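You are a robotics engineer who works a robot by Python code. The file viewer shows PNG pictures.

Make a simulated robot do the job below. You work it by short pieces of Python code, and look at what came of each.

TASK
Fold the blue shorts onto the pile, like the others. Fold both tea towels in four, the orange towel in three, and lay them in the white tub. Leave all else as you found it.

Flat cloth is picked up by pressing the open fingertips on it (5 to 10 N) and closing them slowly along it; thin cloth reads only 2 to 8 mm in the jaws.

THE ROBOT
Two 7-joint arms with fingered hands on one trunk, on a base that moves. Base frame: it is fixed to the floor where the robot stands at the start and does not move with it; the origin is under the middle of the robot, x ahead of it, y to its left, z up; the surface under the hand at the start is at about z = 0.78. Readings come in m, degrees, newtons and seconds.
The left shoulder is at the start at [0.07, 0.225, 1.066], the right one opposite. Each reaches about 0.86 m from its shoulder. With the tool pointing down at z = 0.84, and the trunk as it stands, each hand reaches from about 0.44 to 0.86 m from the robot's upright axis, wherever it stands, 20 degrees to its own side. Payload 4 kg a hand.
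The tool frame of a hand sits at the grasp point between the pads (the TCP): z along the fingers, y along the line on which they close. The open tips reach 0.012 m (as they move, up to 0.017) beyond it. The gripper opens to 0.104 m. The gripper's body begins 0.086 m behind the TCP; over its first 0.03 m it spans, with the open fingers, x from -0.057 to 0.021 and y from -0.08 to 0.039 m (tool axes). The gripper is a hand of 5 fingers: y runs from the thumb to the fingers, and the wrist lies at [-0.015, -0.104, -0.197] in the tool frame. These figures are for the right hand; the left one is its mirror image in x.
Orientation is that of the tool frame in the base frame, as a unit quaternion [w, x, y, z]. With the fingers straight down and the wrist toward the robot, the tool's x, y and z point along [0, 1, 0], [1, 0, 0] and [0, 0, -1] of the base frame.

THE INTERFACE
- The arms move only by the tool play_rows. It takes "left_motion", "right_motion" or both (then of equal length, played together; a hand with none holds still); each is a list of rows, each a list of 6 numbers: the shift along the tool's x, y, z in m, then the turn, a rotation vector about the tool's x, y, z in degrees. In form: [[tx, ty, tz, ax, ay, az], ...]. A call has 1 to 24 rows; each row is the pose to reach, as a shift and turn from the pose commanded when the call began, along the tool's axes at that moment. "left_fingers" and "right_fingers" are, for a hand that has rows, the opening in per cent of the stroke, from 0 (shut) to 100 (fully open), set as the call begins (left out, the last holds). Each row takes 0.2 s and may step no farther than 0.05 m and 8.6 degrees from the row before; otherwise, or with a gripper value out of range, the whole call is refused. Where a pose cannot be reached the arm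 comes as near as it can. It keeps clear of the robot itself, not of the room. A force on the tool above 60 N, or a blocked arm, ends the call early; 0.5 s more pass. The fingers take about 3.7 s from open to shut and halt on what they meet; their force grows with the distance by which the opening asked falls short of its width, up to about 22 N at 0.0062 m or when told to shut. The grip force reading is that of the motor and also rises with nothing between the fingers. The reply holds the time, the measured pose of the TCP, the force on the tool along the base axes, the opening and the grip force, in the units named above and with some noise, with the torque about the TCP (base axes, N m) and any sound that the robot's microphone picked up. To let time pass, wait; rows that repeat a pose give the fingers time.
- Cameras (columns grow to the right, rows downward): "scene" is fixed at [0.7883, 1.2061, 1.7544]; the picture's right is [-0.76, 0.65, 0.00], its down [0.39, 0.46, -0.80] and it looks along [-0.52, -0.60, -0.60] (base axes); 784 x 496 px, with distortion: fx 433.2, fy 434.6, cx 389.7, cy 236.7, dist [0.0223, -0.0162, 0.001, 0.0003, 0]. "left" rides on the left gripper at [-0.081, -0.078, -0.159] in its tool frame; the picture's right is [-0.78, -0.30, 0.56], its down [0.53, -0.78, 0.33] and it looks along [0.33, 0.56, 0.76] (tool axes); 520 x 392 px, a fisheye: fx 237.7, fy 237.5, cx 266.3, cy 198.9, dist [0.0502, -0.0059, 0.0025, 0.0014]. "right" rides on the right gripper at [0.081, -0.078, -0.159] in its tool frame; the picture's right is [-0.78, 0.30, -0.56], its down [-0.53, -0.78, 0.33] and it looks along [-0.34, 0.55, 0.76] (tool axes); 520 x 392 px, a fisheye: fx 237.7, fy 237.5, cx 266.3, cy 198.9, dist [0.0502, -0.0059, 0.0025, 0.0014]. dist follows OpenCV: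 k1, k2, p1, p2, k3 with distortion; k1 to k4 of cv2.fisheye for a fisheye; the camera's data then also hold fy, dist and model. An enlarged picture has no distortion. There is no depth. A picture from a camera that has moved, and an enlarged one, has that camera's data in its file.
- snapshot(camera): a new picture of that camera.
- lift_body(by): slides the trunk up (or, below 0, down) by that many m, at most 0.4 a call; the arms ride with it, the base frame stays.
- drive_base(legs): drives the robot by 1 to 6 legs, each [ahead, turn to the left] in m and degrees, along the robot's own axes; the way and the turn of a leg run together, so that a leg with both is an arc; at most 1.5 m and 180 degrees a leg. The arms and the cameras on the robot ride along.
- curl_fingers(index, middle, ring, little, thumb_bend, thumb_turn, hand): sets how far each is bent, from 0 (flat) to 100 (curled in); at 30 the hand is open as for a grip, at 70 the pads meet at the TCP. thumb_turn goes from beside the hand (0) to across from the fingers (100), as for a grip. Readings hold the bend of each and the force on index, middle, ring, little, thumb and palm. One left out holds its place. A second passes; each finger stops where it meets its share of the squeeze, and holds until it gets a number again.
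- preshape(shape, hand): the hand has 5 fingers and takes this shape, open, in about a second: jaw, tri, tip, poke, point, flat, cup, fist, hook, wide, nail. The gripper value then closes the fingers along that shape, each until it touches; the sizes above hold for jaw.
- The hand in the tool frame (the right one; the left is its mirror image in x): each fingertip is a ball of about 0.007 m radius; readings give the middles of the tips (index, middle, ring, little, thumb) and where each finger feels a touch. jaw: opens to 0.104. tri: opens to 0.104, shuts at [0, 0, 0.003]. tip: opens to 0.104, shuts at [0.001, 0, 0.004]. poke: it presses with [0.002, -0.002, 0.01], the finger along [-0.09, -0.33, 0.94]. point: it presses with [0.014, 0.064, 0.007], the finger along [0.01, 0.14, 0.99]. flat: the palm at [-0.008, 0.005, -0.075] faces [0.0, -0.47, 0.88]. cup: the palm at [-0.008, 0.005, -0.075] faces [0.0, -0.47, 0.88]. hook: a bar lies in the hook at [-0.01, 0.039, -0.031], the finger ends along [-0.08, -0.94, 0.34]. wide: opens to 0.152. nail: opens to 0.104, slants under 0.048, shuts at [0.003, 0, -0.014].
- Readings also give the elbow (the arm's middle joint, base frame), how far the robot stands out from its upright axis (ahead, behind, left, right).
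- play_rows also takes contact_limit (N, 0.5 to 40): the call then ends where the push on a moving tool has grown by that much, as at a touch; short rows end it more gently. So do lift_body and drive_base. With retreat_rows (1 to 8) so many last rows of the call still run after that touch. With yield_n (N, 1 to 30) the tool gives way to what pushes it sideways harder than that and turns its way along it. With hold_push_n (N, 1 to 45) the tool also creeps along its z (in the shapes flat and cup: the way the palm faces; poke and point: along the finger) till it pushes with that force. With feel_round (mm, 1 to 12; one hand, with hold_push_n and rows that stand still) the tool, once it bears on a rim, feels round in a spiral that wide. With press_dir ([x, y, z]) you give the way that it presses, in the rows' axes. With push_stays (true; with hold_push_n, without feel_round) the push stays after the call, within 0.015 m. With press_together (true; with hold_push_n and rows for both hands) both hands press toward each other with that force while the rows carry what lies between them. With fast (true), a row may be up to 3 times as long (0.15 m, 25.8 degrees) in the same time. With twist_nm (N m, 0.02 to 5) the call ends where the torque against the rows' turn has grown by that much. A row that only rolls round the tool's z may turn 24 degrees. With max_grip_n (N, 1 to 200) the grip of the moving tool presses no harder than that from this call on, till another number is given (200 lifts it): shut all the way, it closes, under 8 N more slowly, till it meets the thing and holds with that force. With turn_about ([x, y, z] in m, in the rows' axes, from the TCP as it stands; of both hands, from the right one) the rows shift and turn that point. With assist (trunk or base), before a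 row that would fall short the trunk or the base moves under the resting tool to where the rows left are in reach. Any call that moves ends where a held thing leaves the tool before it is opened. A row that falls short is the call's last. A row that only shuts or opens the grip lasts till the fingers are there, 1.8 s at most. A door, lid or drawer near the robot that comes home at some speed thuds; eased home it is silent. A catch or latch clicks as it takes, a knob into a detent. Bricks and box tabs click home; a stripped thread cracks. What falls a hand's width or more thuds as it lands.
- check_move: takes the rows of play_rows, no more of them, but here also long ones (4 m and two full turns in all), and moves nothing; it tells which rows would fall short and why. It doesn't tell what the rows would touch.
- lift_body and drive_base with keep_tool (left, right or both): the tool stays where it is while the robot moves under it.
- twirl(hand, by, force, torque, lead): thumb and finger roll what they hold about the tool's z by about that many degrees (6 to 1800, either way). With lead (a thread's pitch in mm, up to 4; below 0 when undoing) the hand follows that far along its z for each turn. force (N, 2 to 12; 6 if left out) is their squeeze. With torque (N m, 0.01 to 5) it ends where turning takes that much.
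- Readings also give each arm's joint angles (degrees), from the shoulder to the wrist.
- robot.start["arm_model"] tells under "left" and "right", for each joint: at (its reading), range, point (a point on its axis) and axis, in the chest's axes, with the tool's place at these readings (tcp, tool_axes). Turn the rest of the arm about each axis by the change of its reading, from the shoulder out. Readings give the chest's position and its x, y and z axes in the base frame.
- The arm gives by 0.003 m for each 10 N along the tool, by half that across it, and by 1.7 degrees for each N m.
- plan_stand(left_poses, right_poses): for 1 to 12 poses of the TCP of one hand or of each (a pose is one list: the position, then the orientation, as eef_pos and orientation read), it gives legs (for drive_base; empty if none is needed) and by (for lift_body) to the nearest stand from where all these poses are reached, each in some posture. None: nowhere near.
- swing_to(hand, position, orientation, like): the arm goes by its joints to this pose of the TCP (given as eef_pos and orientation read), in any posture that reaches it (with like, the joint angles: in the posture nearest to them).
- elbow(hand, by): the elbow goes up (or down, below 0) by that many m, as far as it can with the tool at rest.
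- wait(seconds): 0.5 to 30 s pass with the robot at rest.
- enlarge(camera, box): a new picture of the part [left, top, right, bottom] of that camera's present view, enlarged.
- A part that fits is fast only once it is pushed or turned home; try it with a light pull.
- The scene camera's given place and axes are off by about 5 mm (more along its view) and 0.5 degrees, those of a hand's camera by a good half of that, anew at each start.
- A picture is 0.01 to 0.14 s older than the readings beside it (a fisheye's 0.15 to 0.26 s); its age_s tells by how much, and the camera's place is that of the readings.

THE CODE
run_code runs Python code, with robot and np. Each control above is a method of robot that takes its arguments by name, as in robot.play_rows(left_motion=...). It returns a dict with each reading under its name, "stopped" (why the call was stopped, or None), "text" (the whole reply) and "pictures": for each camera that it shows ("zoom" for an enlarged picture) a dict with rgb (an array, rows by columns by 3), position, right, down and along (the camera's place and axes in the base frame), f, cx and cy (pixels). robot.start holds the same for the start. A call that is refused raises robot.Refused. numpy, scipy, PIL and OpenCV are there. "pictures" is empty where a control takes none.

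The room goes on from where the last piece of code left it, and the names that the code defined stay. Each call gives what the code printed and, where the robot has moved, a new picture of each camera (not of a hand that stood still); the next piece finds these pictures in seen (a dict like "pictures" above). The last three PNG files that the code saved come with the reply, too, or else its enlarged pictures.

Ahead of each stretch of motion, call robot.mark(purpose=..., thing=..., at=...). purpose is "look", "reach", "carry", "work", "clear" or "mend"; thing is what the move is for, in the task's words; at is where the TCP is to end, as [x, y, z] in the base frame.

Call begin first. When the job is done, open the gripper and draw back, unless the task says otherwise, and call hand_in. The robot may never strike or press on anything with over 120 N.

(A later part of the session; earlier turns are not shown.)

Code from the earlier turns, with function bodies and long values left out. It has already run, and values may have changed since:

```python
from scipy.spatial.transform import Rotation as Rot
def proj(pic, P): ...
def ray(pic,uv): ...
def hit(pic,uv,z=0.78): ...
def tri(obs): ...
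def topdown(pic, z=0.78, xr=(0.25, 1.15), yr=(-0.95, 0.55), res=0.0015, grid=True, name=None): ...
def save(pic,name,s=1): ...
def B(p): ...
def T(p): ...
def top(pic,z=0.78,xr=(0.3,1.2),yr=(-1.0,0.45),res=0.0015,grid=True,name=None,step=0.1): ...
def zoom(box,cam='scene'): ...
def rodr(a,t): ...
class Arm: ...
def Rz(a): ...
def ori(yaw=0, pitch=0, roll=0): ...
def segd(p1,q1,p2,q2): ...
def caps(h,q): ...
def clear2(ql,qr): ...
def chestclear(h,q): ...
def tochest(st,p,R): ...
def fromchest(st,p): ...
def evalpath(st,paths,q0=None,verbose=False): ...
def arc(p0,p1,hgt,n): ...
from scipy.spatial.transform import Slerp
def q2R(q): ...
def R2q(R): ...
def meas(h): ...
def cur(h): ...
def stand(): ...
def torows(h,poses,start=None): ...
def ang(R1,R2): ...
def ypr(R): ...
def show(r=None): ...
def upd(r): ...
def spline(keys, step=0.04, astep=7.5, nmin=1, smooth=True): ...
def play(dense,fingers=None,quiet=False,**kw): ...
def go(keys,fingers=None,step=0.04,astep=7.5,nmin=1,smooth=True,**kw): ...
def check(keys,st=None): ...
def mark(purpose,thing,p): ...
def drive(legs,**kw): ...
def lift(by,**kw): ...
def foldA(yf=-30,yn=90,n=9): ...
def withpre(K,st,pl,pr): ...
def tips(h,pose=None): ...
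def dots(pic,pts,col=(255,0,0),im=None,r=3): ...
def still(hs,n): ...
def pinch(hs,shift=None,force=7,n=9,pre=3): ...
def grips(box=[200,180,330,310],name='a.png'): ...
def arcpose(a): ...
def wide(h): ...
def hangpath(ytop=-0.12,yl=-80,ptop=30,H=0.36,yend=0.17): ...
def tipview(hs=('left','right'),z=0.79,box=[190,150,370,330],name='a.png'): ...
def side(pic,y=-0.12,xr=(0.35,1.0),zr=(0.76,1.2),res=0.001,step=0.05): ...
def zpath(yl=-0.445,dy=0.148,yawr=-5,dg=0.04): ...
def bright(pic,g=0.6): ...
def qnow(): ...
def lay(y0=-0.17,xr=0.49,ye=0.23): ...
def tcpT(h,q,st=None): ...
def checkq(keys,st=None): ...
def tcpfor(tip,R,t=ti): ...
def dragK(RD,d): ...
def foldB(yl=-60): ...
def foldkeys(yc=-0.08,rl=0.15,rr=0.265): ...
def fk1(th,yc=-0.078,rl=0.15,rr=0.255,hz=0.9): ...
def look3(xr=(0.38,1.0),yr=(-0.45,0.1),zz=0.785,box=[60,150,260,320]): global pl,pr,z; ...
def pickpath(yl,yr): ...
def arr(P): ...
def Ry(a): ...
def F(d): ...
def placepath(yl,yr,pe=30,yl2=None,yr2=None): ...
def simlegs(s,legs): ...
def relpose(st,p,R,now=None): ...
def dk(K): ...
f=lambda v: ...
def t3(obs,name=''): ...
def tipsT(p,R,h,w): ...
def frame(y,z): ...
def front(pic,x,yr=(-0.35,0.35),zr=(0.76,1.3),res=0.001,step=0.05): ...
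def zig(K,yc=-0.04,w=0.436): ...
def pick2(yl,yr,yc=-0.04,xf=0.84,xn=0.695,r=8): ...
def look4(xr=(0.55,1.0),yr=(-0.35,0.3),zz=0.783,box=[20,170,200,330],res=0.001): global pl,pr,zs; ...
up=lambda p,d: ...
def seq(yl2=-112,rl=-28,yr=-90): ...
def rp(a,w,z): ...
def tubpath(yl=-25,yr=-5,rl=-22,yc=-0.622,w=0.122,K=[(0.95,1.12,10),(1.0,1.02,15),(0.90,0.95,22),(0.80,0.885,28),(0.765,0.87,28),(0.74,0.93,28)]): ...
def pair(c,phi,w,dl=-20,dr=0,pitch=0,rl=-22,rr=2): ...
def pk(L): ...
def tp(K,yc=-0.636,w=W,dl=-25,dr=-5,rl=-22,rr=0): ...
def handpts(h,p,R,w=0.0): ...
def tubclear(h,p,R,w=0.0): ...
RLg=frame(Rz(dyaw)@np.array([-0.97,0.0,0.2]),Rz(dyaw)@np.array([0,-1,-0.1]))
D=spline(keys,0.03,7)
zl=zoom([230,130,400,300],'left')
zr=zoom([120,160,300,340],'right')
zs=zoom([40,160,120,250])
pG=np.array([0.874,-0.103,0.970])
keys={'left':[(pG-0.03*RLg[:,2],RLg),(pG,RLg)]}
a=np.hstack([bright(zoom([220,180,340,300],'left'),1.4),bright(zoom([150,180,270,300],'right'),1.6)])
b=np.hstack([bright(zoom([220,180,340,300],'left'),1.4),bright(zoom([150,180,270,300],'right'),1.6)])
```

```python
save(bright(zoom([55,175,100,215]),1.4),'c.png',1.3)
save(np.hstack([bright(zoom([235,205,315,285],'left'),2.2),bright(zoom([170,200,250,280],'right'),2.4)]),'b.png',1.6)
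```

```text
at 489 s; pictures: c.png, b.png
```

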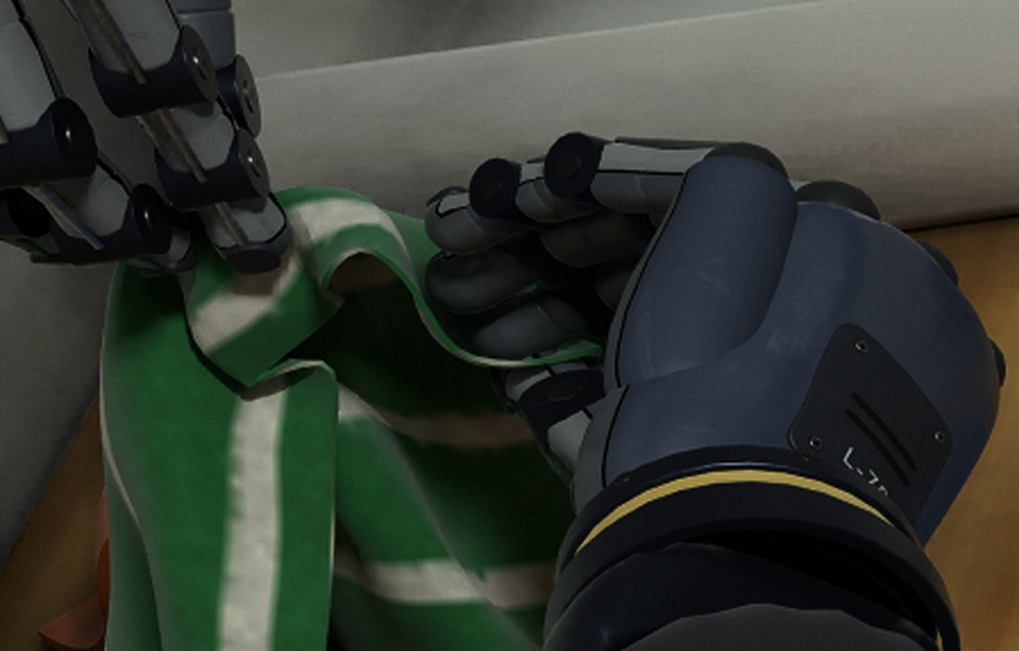

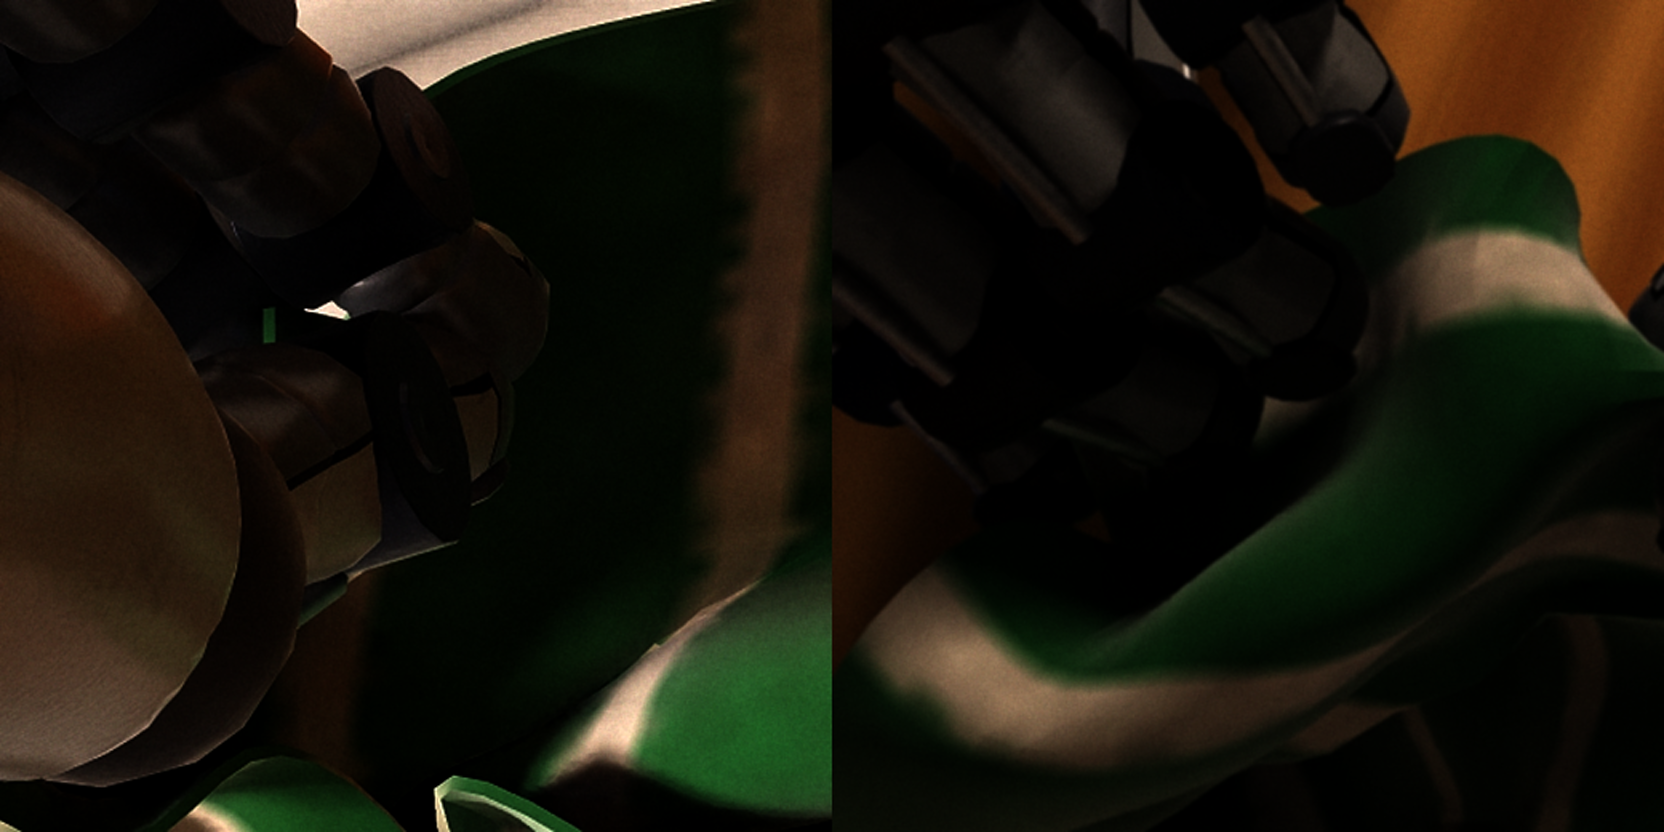

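```python
mark('work','green tea towel',(0.86,0.0,1.33))
go({'left':[(pG+[-0.008,0.012,0.024],RLg)]},step=0.015)
save(bright(zoom([55,170,100,210]),1.4),'c.png',1.1)
save(np.hstack([bright(zoom([235,205,315,285],'left'),2.0),bright(zoom([150,180,270,300],'right'),2.0)]),'b.png',1.3)
```

```text
left p [ 0.8658 -0.0902  0.9925] ypr [-129.    11.5   84. ] F [ 0.2  3.1 -2.9] w 0.0 gf 22.5 ff [0.0, 0.0, 0.0, 0.1, 0.0, 0.1] q [73, 44, -93, 114, 21, 17, -26] elb [0.63 0.38 1.06]
right p [ 0.9156 -0.1004  1.0195] ypr [87.7  5.2 -0.2] F [ 0.1 -0.8 -0.2] w 0.0 gf 21.6 ff [0.0, 0.0, 0.1, 0.0, 0.0, 0.1] q [92, 42, -80, 96, 112, -63, -28] elb [ 0.77 -0.48  1.15]
stand [ 0.384 -0.1    8.019  1.131] t 489.4
at 490 s; pictures: scene, left, c.png, b.png
```

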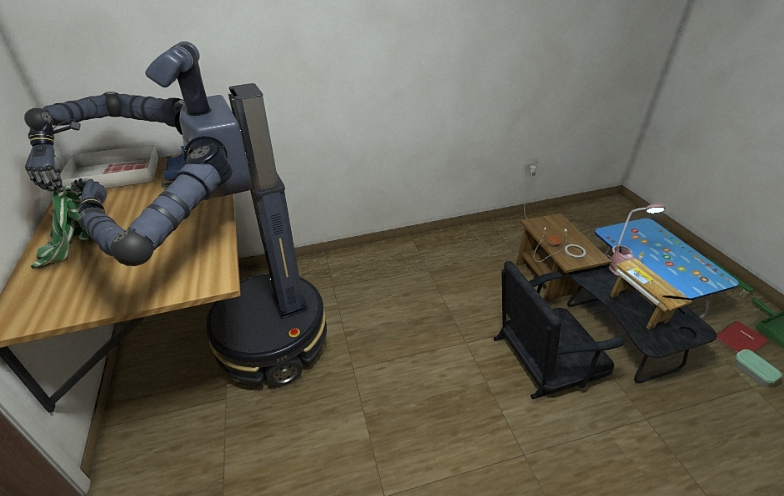

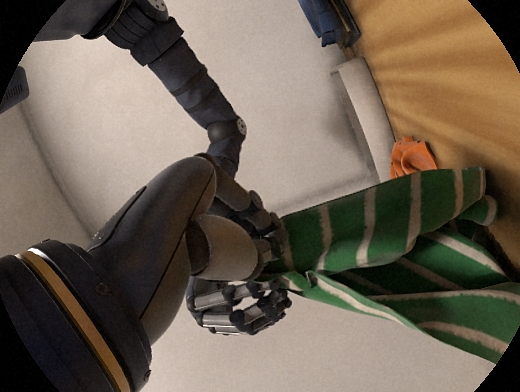

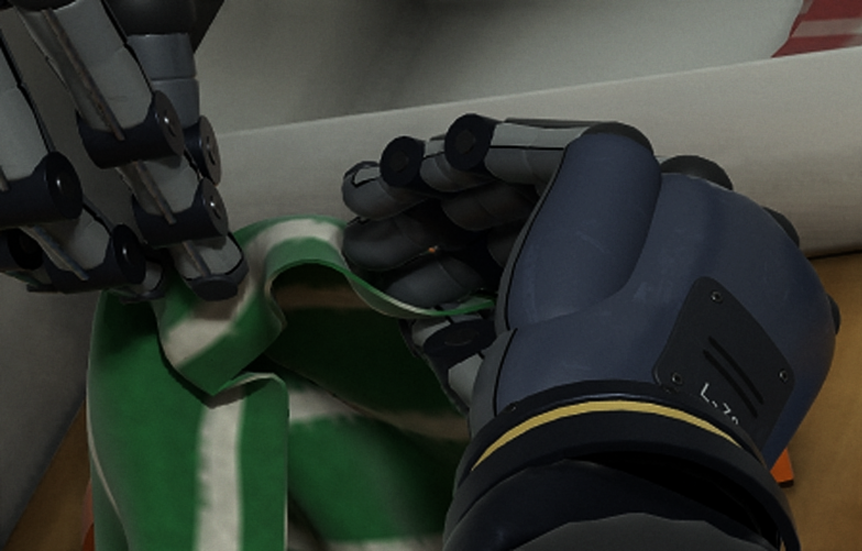

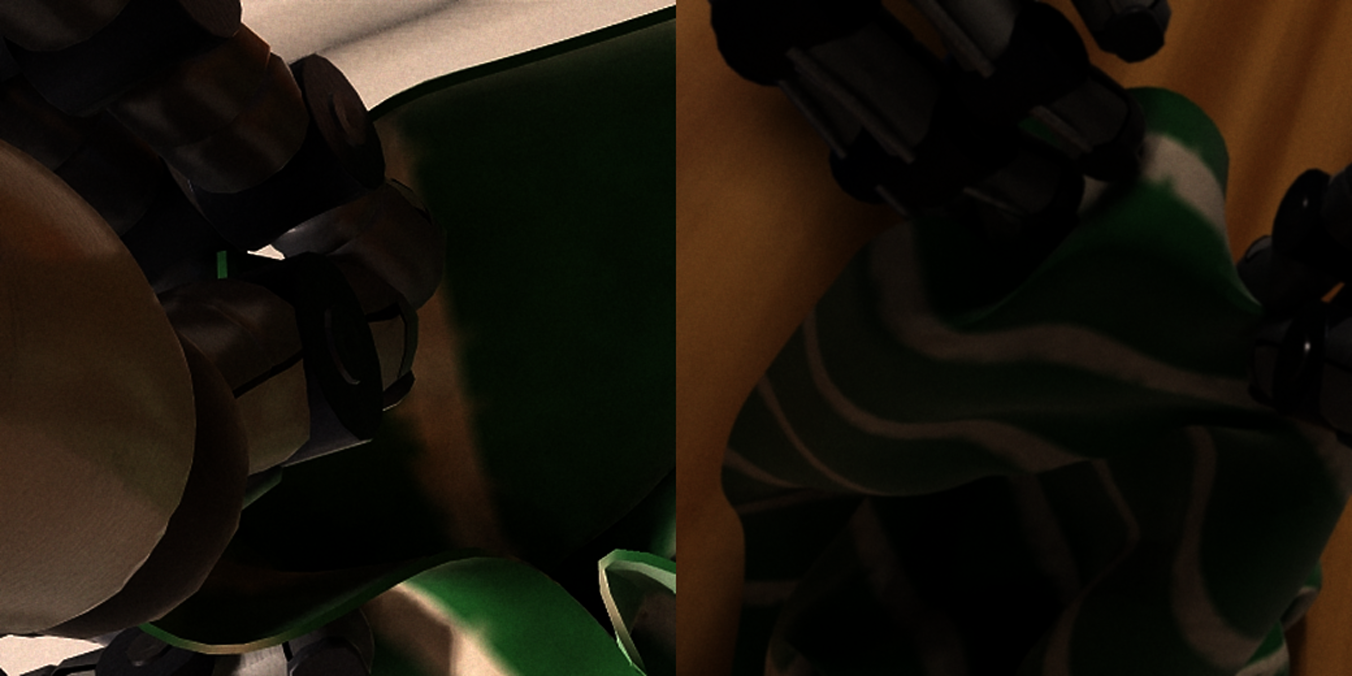

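```python
play(still(['right'],4),fingers={'right':35},quiet=True)
pl0,Rl0=cur('left'); RLh=ori(-25,25,-45)
sl=Slerp([0,1],Rot.from_matrix([Rl0,RLh]))
keys={'left':[(pl0+[-0.004,0.015,0.004],Rl0),((0.86,-0.02,1.06),sl(0.2).as_matrix()),((0.87,0.02,1.20),sl(0.6).as_matrix()),((0.88,0.04,1.37),RLh)],
      'right':[((0.918,-0.11,1.06),ori(86,5)),((0.90,-0.19,1.07),ori(76,14)),((0.85,-0.20,1.03),ori(58,30)),((0.81,-0.17,0.99),ori(42,45))]}
QN=qnow(); D=spline(keys,0.035,7); print(len(D['left']))
print(F(evalpath(stand(),{h:v[2::3]+v[-1:] for h,v in D.items()},verbose=True)))
print(checkq({h:v[:24] for h,v in D.items()}))
```

```text
19
0 left [ 79.  53. -94. 118.  24.  18. -11.] 0.0001 [0.6  0.41 1.09]
0 right [ 91.  52. -71. 102. 112. -66. -23.] 0.0001 [ 0.73 -0.53  1.14]
1 left [  95.   59. -100.  121.   27.   17.   17.] 0.0001 [0.57 0.43 1.14]
1 right [ 83.  65. -64. 113. 111. -58. -19.] 0.0001 [ 0.68 -0.58  1.12]
2 left [ 115.   59. -110.  119.   25.   16.   50.] 0.0002 [0.55 0.43 1.2 ]
2 right [ 75.  74. -61. 124. 103. -44. -10.] 0.0001 [ 0.63 -0.61  1.11]
3 left [ 132.   56. -119.  113.   16.   19.   91.] 0.0 [0.54 0.41 1.26]
3 right [ 66.  82. -62. 135.  87. -29.   5.] 0.0001 [ 0.59 -0.63  1.12]
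4 left [ 144.   50. -125.  103.    8.   28.  129.] 0.0 [0.53 0.39 1.31]
4 right [ 55.  86. -60. 143.  45. -20.  41.] 0.0039 [ 0.57 -0.63  1.12]
5 left [ 150.   43. -126.   88.    4.   41.  160.] 0.0 [0.53 0.36 1.34]
5 right [ 31.  81. -48. 143.   2. -19.  74.] 0.0328 [ 0.57 -0.63  1.08]
6 left [ 149.   41. -124.   82.    1.   46.  171.] 0.0 [0.54 0.35 1.35]
6 right [ 18.  77. -38. 143.  -8. -21.  78.] 0.04 [ 0.57 -0.62  1.05]
{'err': 0.04, 'arms': 0.085, 'chest': 0.086, 'margin': 1.0, 'elb_y': -0.63, 'elb_z': 1.05}
(False, 'right hand would fall short: row 16, 17, 18, 19 (row 16: joint 4 at its end (1 is at the shoulder); short by 0.01 m and 3.0 degrees; the la')
at 492 s; pictures: scene, right
```

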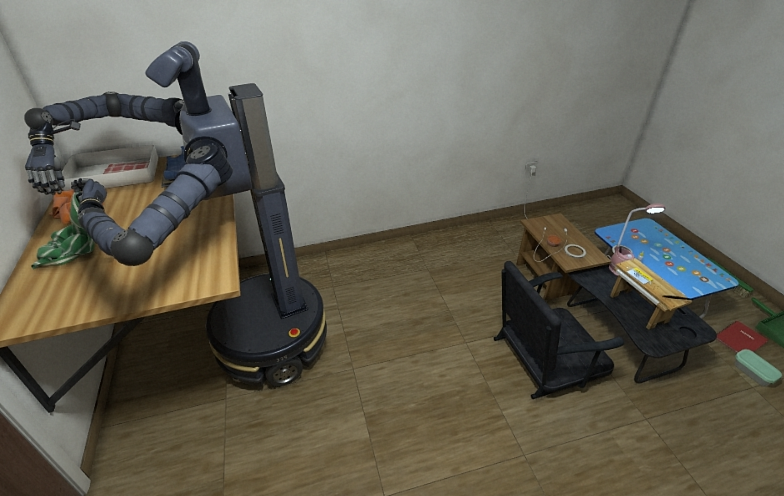

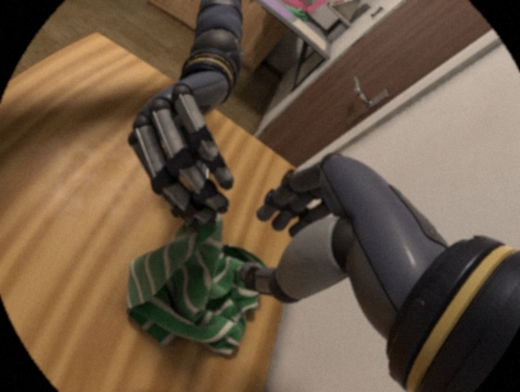

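```python
RLh=ori(-8,25,-28); Rm=ori(-15,20,-8)
sl=Slerp([0,1],Rot.from_matrix([Rl0,Rm]))
keys={'left':[(pl0+[-0.004,0.02,0.004],sl(0.05).as_matrix()),((0.875,-0.01,1.05),sl(0.45).as_matrix()),((0.90,0.02,1.16),Rm),((0.93,0.03,1.37),RLh)],
      'right':[((0.92,-0.125,1.065),ori(84,5)),((0.91,-0.21,1.07),ori(68,12)),((0.89,-0.20,1.03),ori(50,24)),((0.875,-0.16,0.99),ori(32,35))]}
QN=qnow(); D=spline(keys,0.035,7); print(len(D['left']))
print(F(evalpath(stand(),{h:v[1::2]+v[-1:] for h,v in D.items()},verbose=True)))
print(checkq({h:v[:24] for h,v in D.items()}))
```

```text
24
0 left [ 69.  49. -87. 119.  24.  12. -23.] 0.0001 [0.6  0.4  1.05]
0 right [ 93.  46. -73.  97. 111. -70. -23.] 0.0001 [ 0.76 -0.5   1.15]
1 left [ 61.  52. -77. 124.  32.   2. -20.] 0.0001 [0.58 0.41 1.03]
1 right [ 89.  52. -67. 101. 109. -69. -20.] 0.0001 [ 0.74 -0.53  1.13]
2 left [ 53.  52. -62. 128.  37. -12. -15.] 0.0001 [0.56 0.4  1.01]
2 right [ 85.  58. -63. 105. 107. -68. -18.] 0.0001 [ 0.71 -0.55  1.12]
3 left [ 48.  48. -51. 132.  38. -27.  -5.] 0.0001 [0.57 0.39 0.99]
3 right [ 82.  62. -59. 109. 105. -66. -14.] 0.0001 [ 0.69 -0.57  1.12]
4 left [ 49.  44. -44. 133.  38. -44.   7.] 0.0001 [0.59 0.38 0.98]
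4 right [ 79.  64. -57. 113. 102. -62.  -9.] 0.0 [ 0.68 -0.58  1.11]
5 left [ 56.  40. -42. 132.  41. -59.  19.] 0.0001 [0.62 0.36 1.  ]
5 right [ 76.  67. -56. 117.  97. -58.  -3.] 0.0 [ 0.67 -0.59  1.11]
6 left [ 64.  37. -43. 129.  45. -71.  31.] 0.0001 [0.64 0.35 1.03]
6 right [ 72.  69. -55. 122.  91. -53.   3.] 0.0 [ 0.66 -0.59  1.1 ]
7 left [ 75.  35. -45. 123.  53. -80.  42.] 0.0001 [0.67 0.35 1.07]
7 right [ 68.  71. -55. 126.  83. -48.  11.] 0.0001 [ 0.64 -0.6   1.1 ]
8 left [ 85.  34. -48. 115.  62. -85.  50.] 0.0001 [0.68 0.34 1.12]
8 right [ 64.  73. -55. 131.  71. -44.  23.] 0.0001 [ 0.63 -0.61  1.09]
9 left [ 93.  34. -47. 106.  69. -81.  50.] 0.0001 [0.68 0.34 1.16]
9 right [ 58.  72. -54. 138.  48. -45.  42.] 0.0001 [ 0.63 -0.6   1.08]
10 left [100.  32. -47.  97.  75. -79.  49.] 0.0001 [0.68 0.33 1.19]
10 right [ 52.  68. -53. 142.  31. -51.  54.] 0.0002 [ 0.64 -0.59  1.05]
11 left [107.  29. -47.  85.  79. -79.  46.] 0.0001 [0.68 0.32 1.23]
11 right [ 46.  61. -52. 143.  19. -58.  60.] 0.0051 [ 0.65 -0.57  1.02]
12 left [108.  30. -48.  85.  80. -78.  47.] 0.0001 [0.67 0.32 1.23]
12 right [ 44.  61. -50. 143.  19. -58.  58.] 0.0051 [ 0.65 -0.57  1.01]
{'err': 0.0051, 'arms': 0.066, 'chest': 0.108, 'margin': 1.0, 'elb_y': -0.61, 'elb_z': 0.98}
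(True, '')
at 493 s; pictures: scene
```

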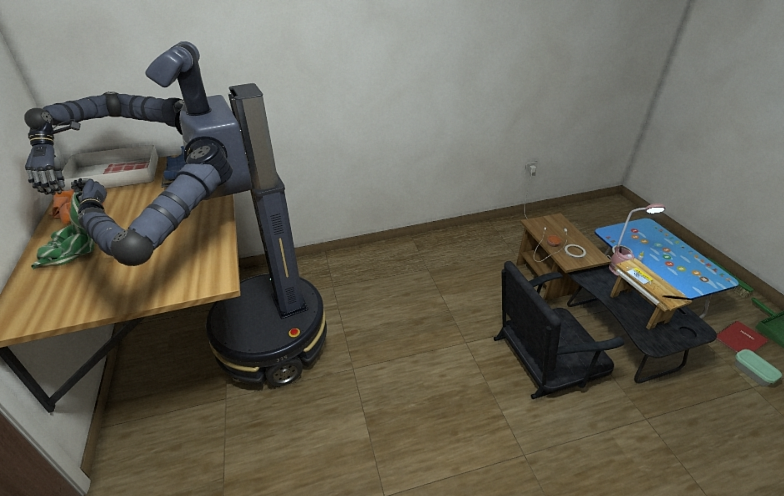

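```python
keys['right'][-1]=((0.89,-0.14,0.99),ori(32,33)); D=spline(keys,0.035,7)
play(D)
zs=zoom([0,70,150,300]); save(zs,'c.png',1.4)
```

```text
left p [0.9308 0.0302 1.3689] ypr [ -8.   25.  -27.9] F [-0.6 -0.8 -3.3] w 0.0 gf 22.4 ff [0.0, 0.1, 0.0, 0.0, 0.0, 0.0] q [98, 18, -27, 85, 64, -92, 42] elb [0.72 0.27 1.19]
right p [ 0.8905 -0.1406  0.9893] ypr [32.  33.   0.1] F [ 0.5 -1.7  0.5] w 0.0364 gf 0.1 ff [0.1, 0.0, 0.1, 0.0, 0.0, 0.0] q [76, 61, -82, 140, 17, -58, 74] elb [ 0.69 -0.57  1.09]
stand [ 0.384 -0.1    8.019  1.13 ] t 497.9
at 498 s; pictures: scene, right, left, c.png
```

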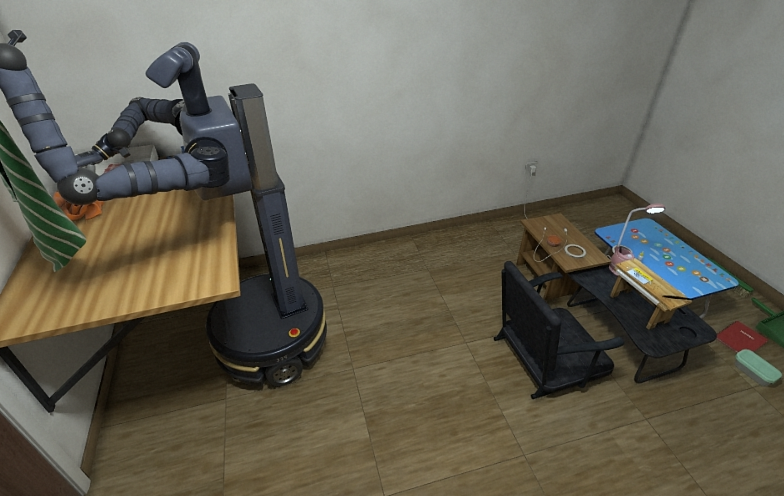

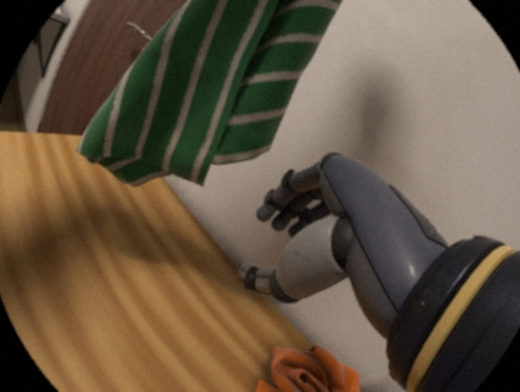

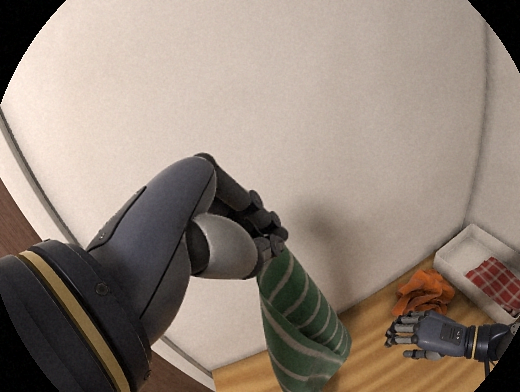

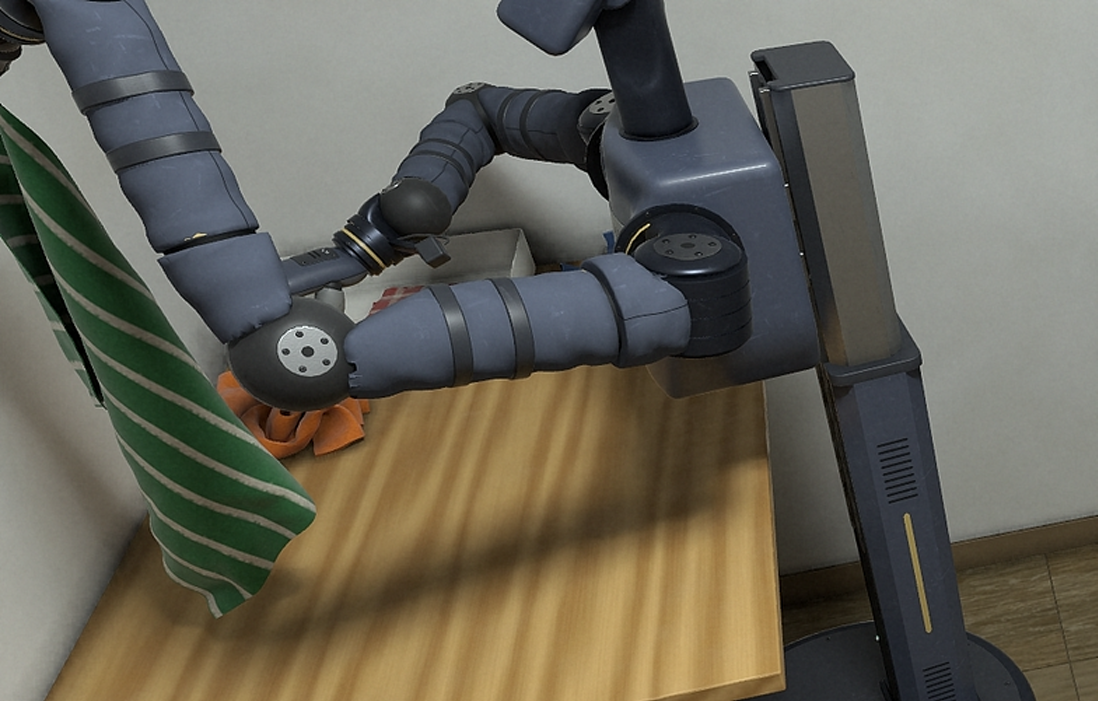

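```python
zr=zoom([70,40,310,220],'right'); zs=zoom([0,150,100,280]); zl=zoom([250,240,370,392],'left')
save(bright(zr,1.4),'a.png',2); save(zs,'c.png',1.5); save(bright(zl,1.3),'b.png',1.8)
pr=robot.snapshot(camera='right')['pictures']['right']
for uv in [(203,185),(212,163),(270,148),(80,152),(132,185)]:
    d=T(ray(pr,uv)); c=T(pr['position']); print(uv,[(c+d*s).round(3) for s in (0.2,0.25,0.3)])
```

```text
(203, 185) [array([ 0.879, -0.074,  0.991]), array([ 0.919, -0.054,  0.968]), array([ 0.959, -0.034,  0.946])]
(212, 163) [array([ 0.884, -0.066,  1.008]), array([ 0.925, -0.044,  0.99 ]), array([ 0.966, -0.022,  0.972])]
(270, 148) [array([ 0.905, -0.089,  1.046]), array([ 0.952, -0.073,  1.038]), array([ 0.999, -0.057,  1.029])]
(80, 152) [array([ 0.803, -0.009,  0.971]), array([0.824, 0.027, 0.943]), array([0.845, 0.064, 0.916])]
(132, 185) [array([ 0.838, -0.042,  0.965]), array([ 0.868, -0.014,  0.936]), array([0.897, 0.014, 0.907])]
at 503 s; pictures: a.png, c.png, b.png
```

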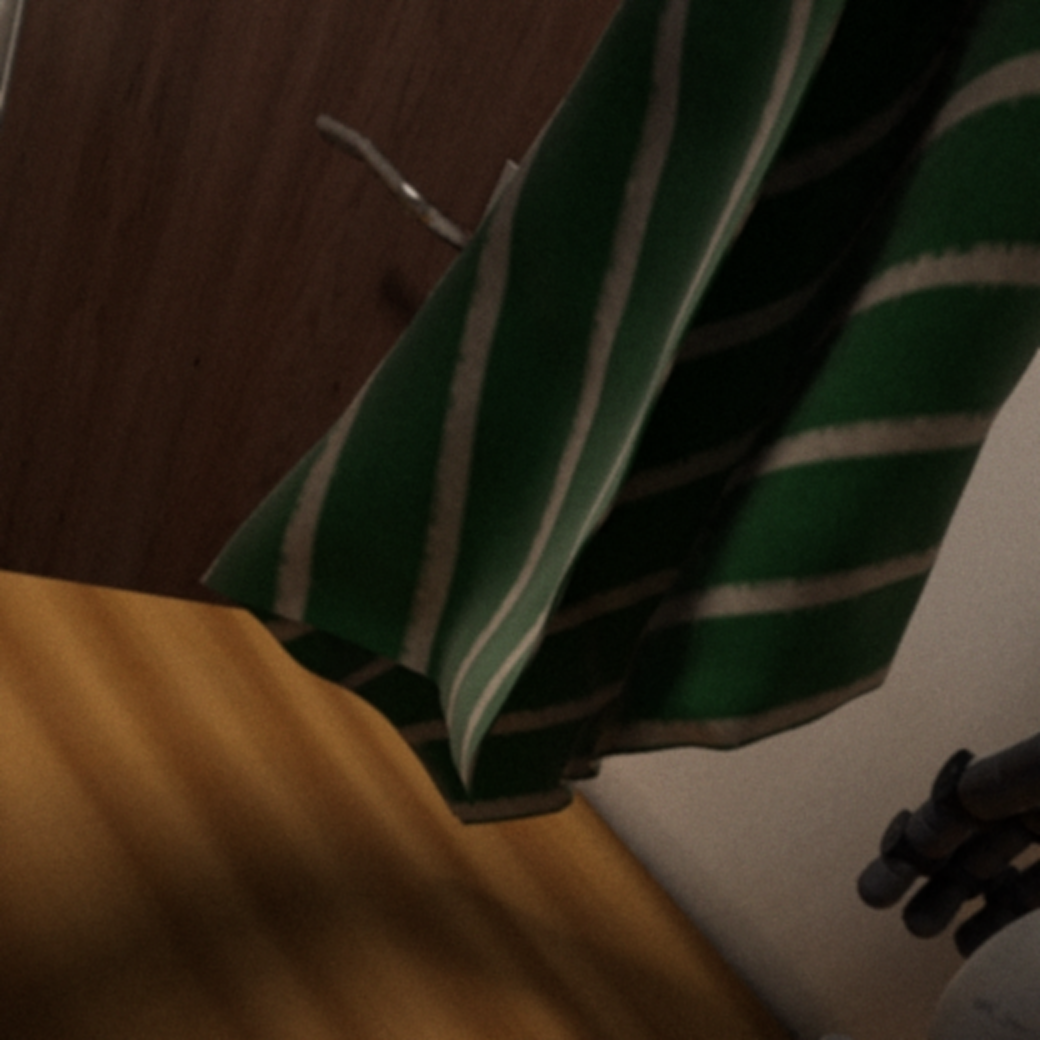

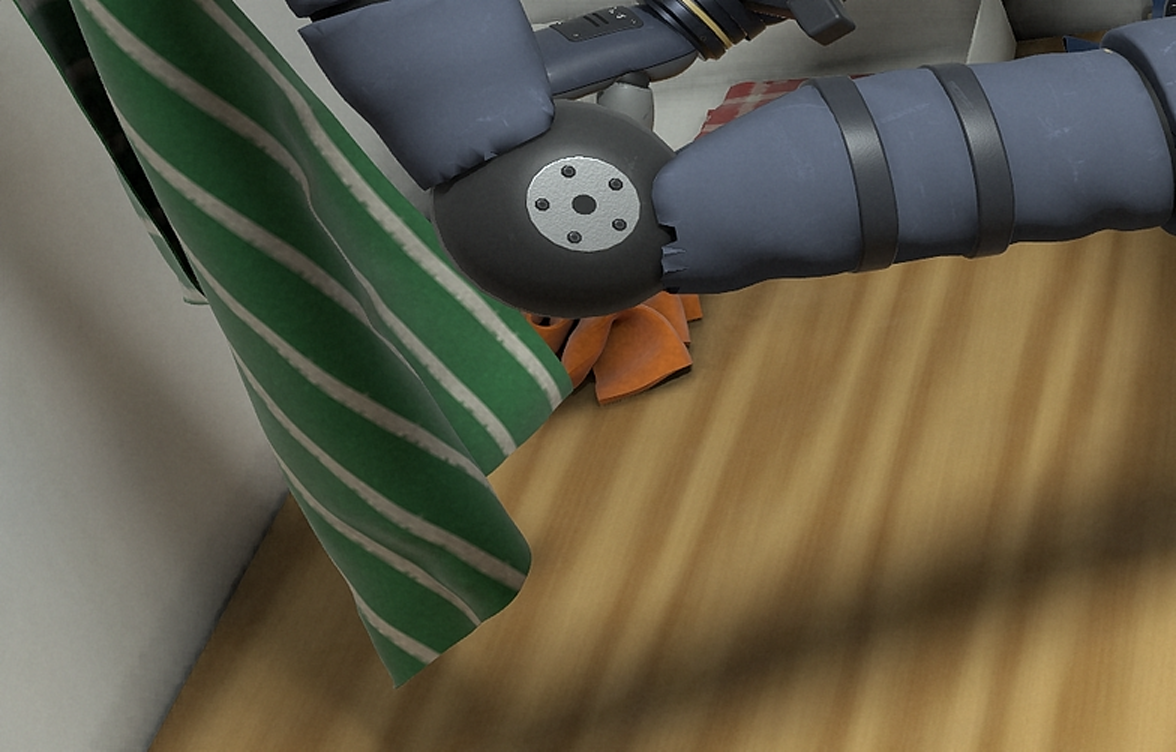

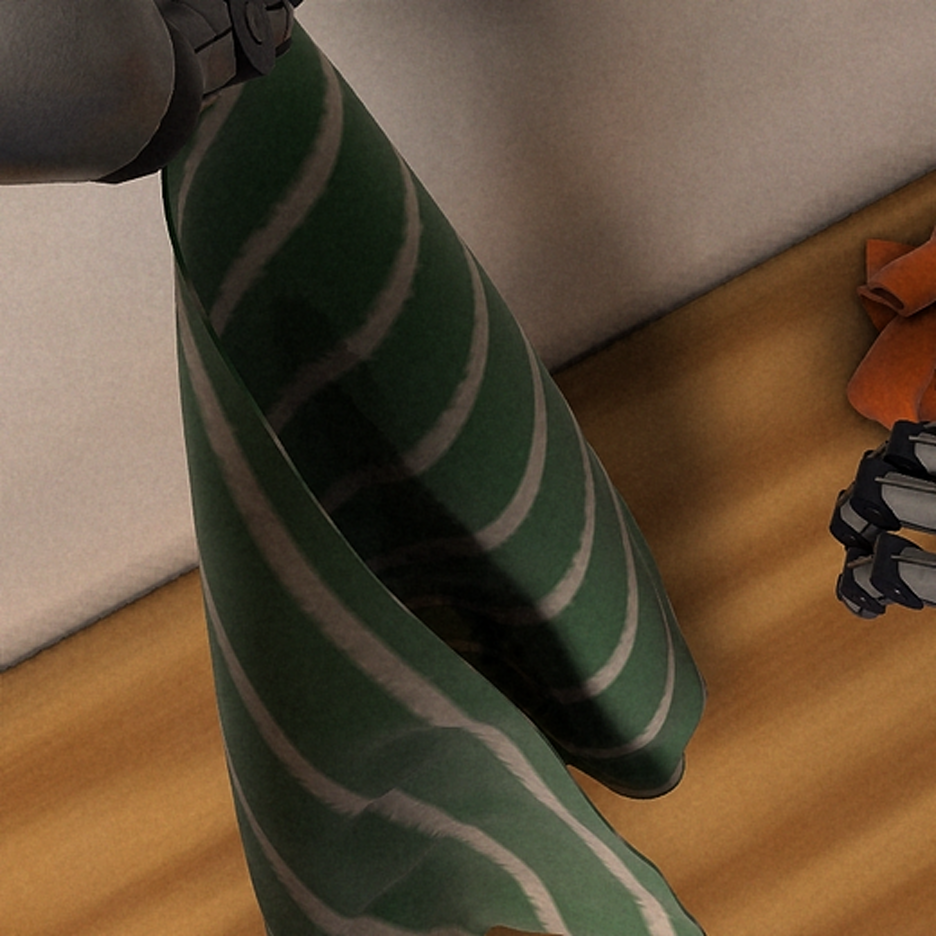

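```python
zr=zoom([70,60,310,220],'right'); zs=zoom([0,150,100,280]); zl=zoom([270,290,380,392],'left')
save(bright(zr,1.5),'a.png',2); save(zs,'c.png',1.5); save(bright(zl,1.4),'b.png',1.8)
```

```text
at 503 s; pictures: a.png, c.png, b.png
```

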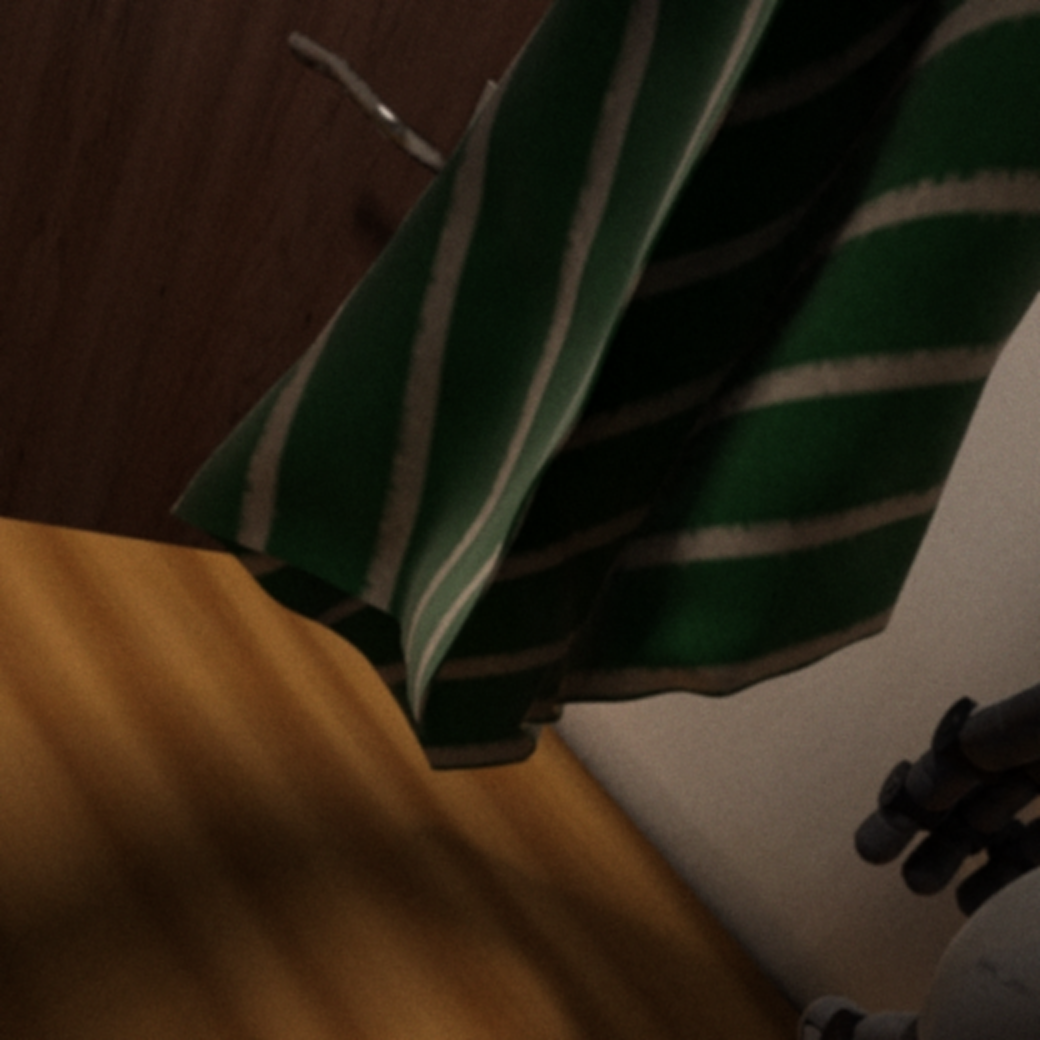

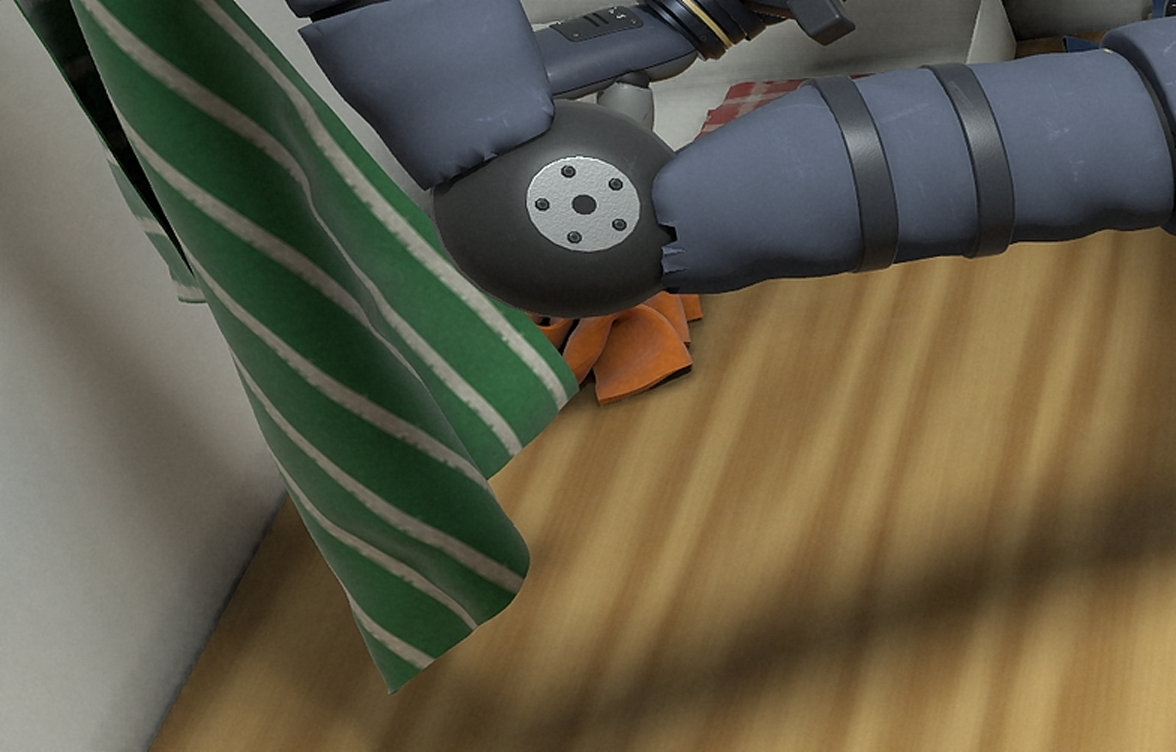

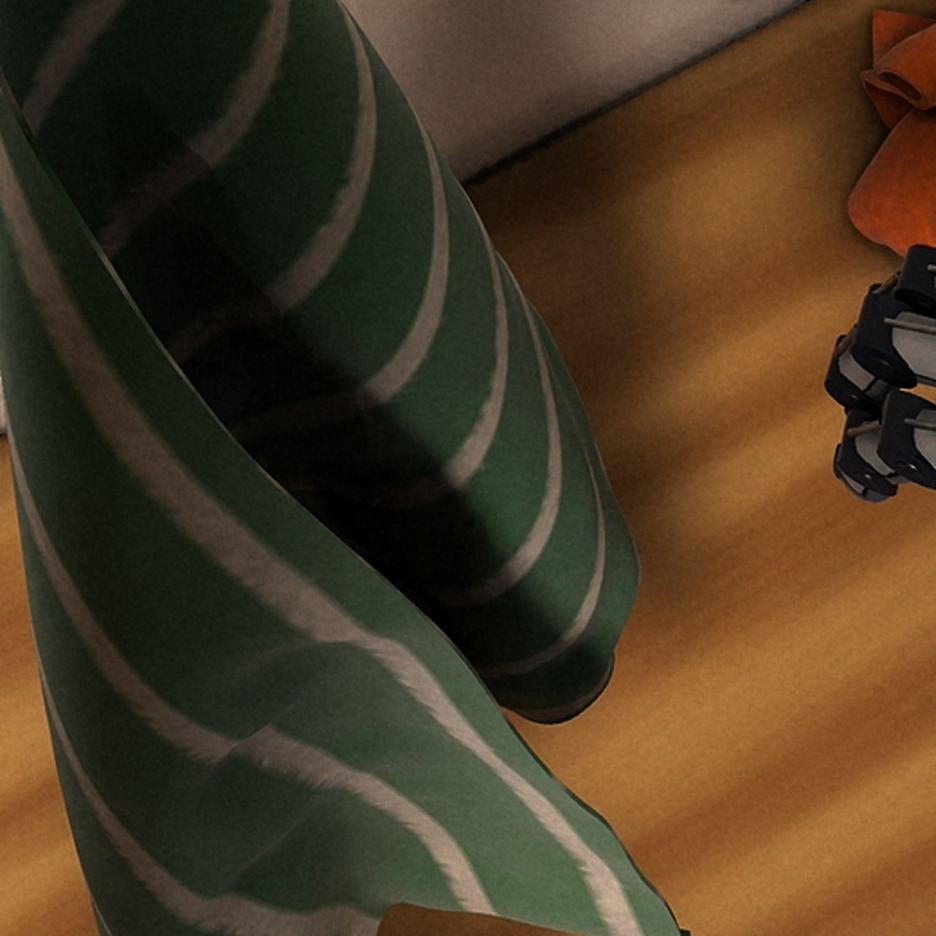

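```python
pL=meas('left')[0]
A=t3([(zr,(420,738),2),(zs,(580,388),1.5)],'A (along stripes)'); print(np.linalg.norm(A-pL))
Dg=t3([(zr,(432,770),2),(zs,(390,694),1.5)],'diag'); print(np.linalg.norm(Dg-pL))
Bc=t3([(zr,(885,630),2),(zl,(638,580),1.8)],'B outer'); print(np.linalg.norm(Bc-pL))
for s in (0.28,0.3,0.32,0.34,0.36,0.38):
    P=zr['position']+ray(zr,(885/2,630/2))*s; print(s,T(P).round(3),(proj(zs,P[None])*1.5).round(0),(proj(zl,P[None])*1.8).round(0))
for zz in (0.92,0.94,0.96,0.98,1.0):
    P=hit(zs,(177/1.5,301/1.5),zz); print(zz,T(P).round(3),(proj(zr,P[None])*2).round(0),(proj(zl,P[None])*1.8).round(0),np.linalg.norm(T(P)-pL).round(3))
```

```text
A (along stripes) [ 0.856  -0.0223  0.9454] [0.002 0.002]
0.4332802727023468
diag [0.9741 0.0726 0.8273] [0.0002 0.0002]
0.5449859266280888
B outer [ 0.909  -0.0648  1.036 ] [0.0204 0.0204]
0.3468386808510982
0.28 [ 0.978 -0.061  1.03 ] [[271. 261.]] [[498. 285.]]
0.3 [ 0.997 -0.054  1.026] [[231. 279.]] [[445. 247.]]
0.32 [ 1.015 -0.048  1.022] [[190. 297.]] [[397. 212.]]
0.34 [ 1.034 -0.041  1.019] [[149. 315.]] [[351. 180.]]
0.36 [ 1.052 -0.034  1.015] [[108. 333.]] [[309. 150.]]
0.38 [ 1.071 -0.028  1.012] [[ 66. 351.]] [[270. 121.]]
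0.92 [ 1.125 -0.249  0.92 ] [[1092. 1034.]] [[648. -80.]] 0.563
0.94 [ 1.104 -0.209  0.94 ] [[1060.  970.]] [[608. -38.]] 0.521
0.96 [ 1.084 -0.169  0.96 ] [[1024.  899.]] [[563.   9.]] 0.48
0.98 [ 1.064 -0.129  0.98 ] [[984. 821.]] [[513.  62.]] 0.441
1.0 [ 1.043 -0.089  1.   ] [[940. 735.]] [[455. 123.]] 0.404
at 503 s; pictures: none, as the robot has not moved
```

```python
S2=t3([(zl,(485,912),1.8),(zs,(517,452),1.5)],'stripe2 end'); print((proj(zr,B(S2)[None])*2).round(0))
t3([(zl,(688,932),1.8),(zs,(580,388),1.5)],'A ls')
S3=t3([(zr,(378,605),2),(zl,(385,915),1.8)],'stripe3 end')
E=t3([(zr,(555,455),2),(zl,(560,780),1.8)],'edge pt')
for uv in [(650,890),(600,825),(530,740)]:
    c=T(zl['position']); d=T(ray(zl,(uv[0]/1.8,uv[1]/1.8)))
    for s in (0.45,0.5,0.53,0.56):
        P=c+d*s; print(uv,P.round(3),(proj(zr,B(P)[None])*2).round(0),(proj(zs,B(P)[None])*1.5).round(0))
```

```text
stripe2 end [0.8819 0.0217 0.9354] [0.0015 0.0015]
[[398. 662.]]
A ls [ 0.8568 -0.0247  0.9424] [0.0012 0.0012]
stripe3 end [0.8925 0.0489 0.9363] [0.0014 0.0014]
edge pt [ 0.8768 -0.0014  1.024 ] [0.0035 0.0035]
(650, 890) [ 0.851 -0.006  1.056] [[563. 310.]] [[491. 231.]]
(650, 890) [ 0.859 -0.012  1.007] [[504. 528.]] [[519. 304.]]
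(650, 890) [ 0.863 -0.016  0.977] [[475. 634.]] [[535. 347.]]
(650, 890) [ 0.867 -0.02   0.948] [[450. 727.]] [[551. 388.]]
(600, 825) [ 0.863 -0.003  1.057] [[600. 322.]] [[463. 234.]]
(600, 825) [ 0.872 -0.009  1.008] [[544. 525.]] [[488. 309.]]
(600, 825) [ 0.877 -0.013  0.979] [[516. 625.]] [[503. 352.]]
(600, 825) [ 0.882 -0.016  0.95 ] [[492. 712.]] [[517. 394.]]
(530, 740) [0.881 0.002 1.06 ] [[643. 332.]] [[421. 240.]]
(530, 740) [ 0.891 -0.003  1.012] [[590. 518.]] [[443. 316.]]
(530, 740) [ 0.897 -0.007  0.982] [[565. 610.]] [[456. 360.]]
(530, 740) [ 0.904 -0.01   0.953] [[542. 690.]] [[468. 402.]]
at 503 s; pictures: none, as the robot has not moved
```

```python
A=np.array([0.856,-0.0235,0.944]); RRg=frame((0.86,-0.505,-0.05),(0.49,0.85,-0.2)); print(ypr(RRg))
pA=A+np.array([0.49,0.86,-0.15])*0.011+np.array([0.24,0.24,0.94])*0.015-0.002*RRg[:,2]
sl=Slerp([0,1],Rot.from_matrix([cur('right')[1],RRg]))
keys={'right':[((0.85,-0.11,0.98),sl(0.6).as_matrix()),(pA-0.05*RRg[:,2],RRg)]}
QN=qnow(); D=spline(keys,0.03,7); print(len(D['right']))
print(F(evalpath(stand(),{'right':D['right'][1::2]+[(pA,RRg)]},verbose=True)))
ok=checkq({'right':D['right']+[(pA,RRg)]}); print(ok)
if ok[0]:
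    mark('reach','green tea towel',pA)
    play(D,fingers={'right':32})
    zr=zoom([150,130,330,310],'right'); zs=zoom([40,170,120,250]); zl=zoom([290,310,370,392],'left')
    save(np.hstack([bright(zr,1.6),bright(zl,1.4)]),'a.png',1.6); save(zs,'c.png',1.3)
```

```text
[-30.5  -2.8  78.5]
13
0 right [ 65.  62. -75. 143.  12. -59.  86.] 0.0002 [ 0.68 -0.57  1.06]
1 right [ 51.  59. -64. 143.   7. -60.  95.] 0.0077 [ 0.67 -0.56  1.02]
2 right [ 36.  53. -53. 143.   1. -61. 101.] 0.0134 [ 0.65 -0.55  0.97]
3 right [ 21.  43. -42. 143.  -5. -62. 104.] 0.0144 [ 0.62 -0.51  0.9 ]
4 right [  9.  29. -36. 143. -12. -62. 103.] 0.0092 [ 0.57 -0.45  0.84]
5 right [  1.  16. -36. 142. -20. -62. 107.] 0.0002 [ 0.52 -0.39  0.81]
6 right [  2.   4. -38. 131. -27. -57. 110.] 0.0001 [ 0.51 -0.32  0.8 ]
{'err': 0.0144, 'arms': 9.0, 'chest': 0.016, 'margin': 1.0, 'elb_y': -0.57, 'elb_z': 0.8}
(False, 'right hand would fall short: row 4, 5, 6, 7, 8, 9, 10 (row 4: joint 4 at its end (1 is at the shoulder); short by 0.005 m and 3.0 degrees; ')
at 503 s; pictures: scene
```

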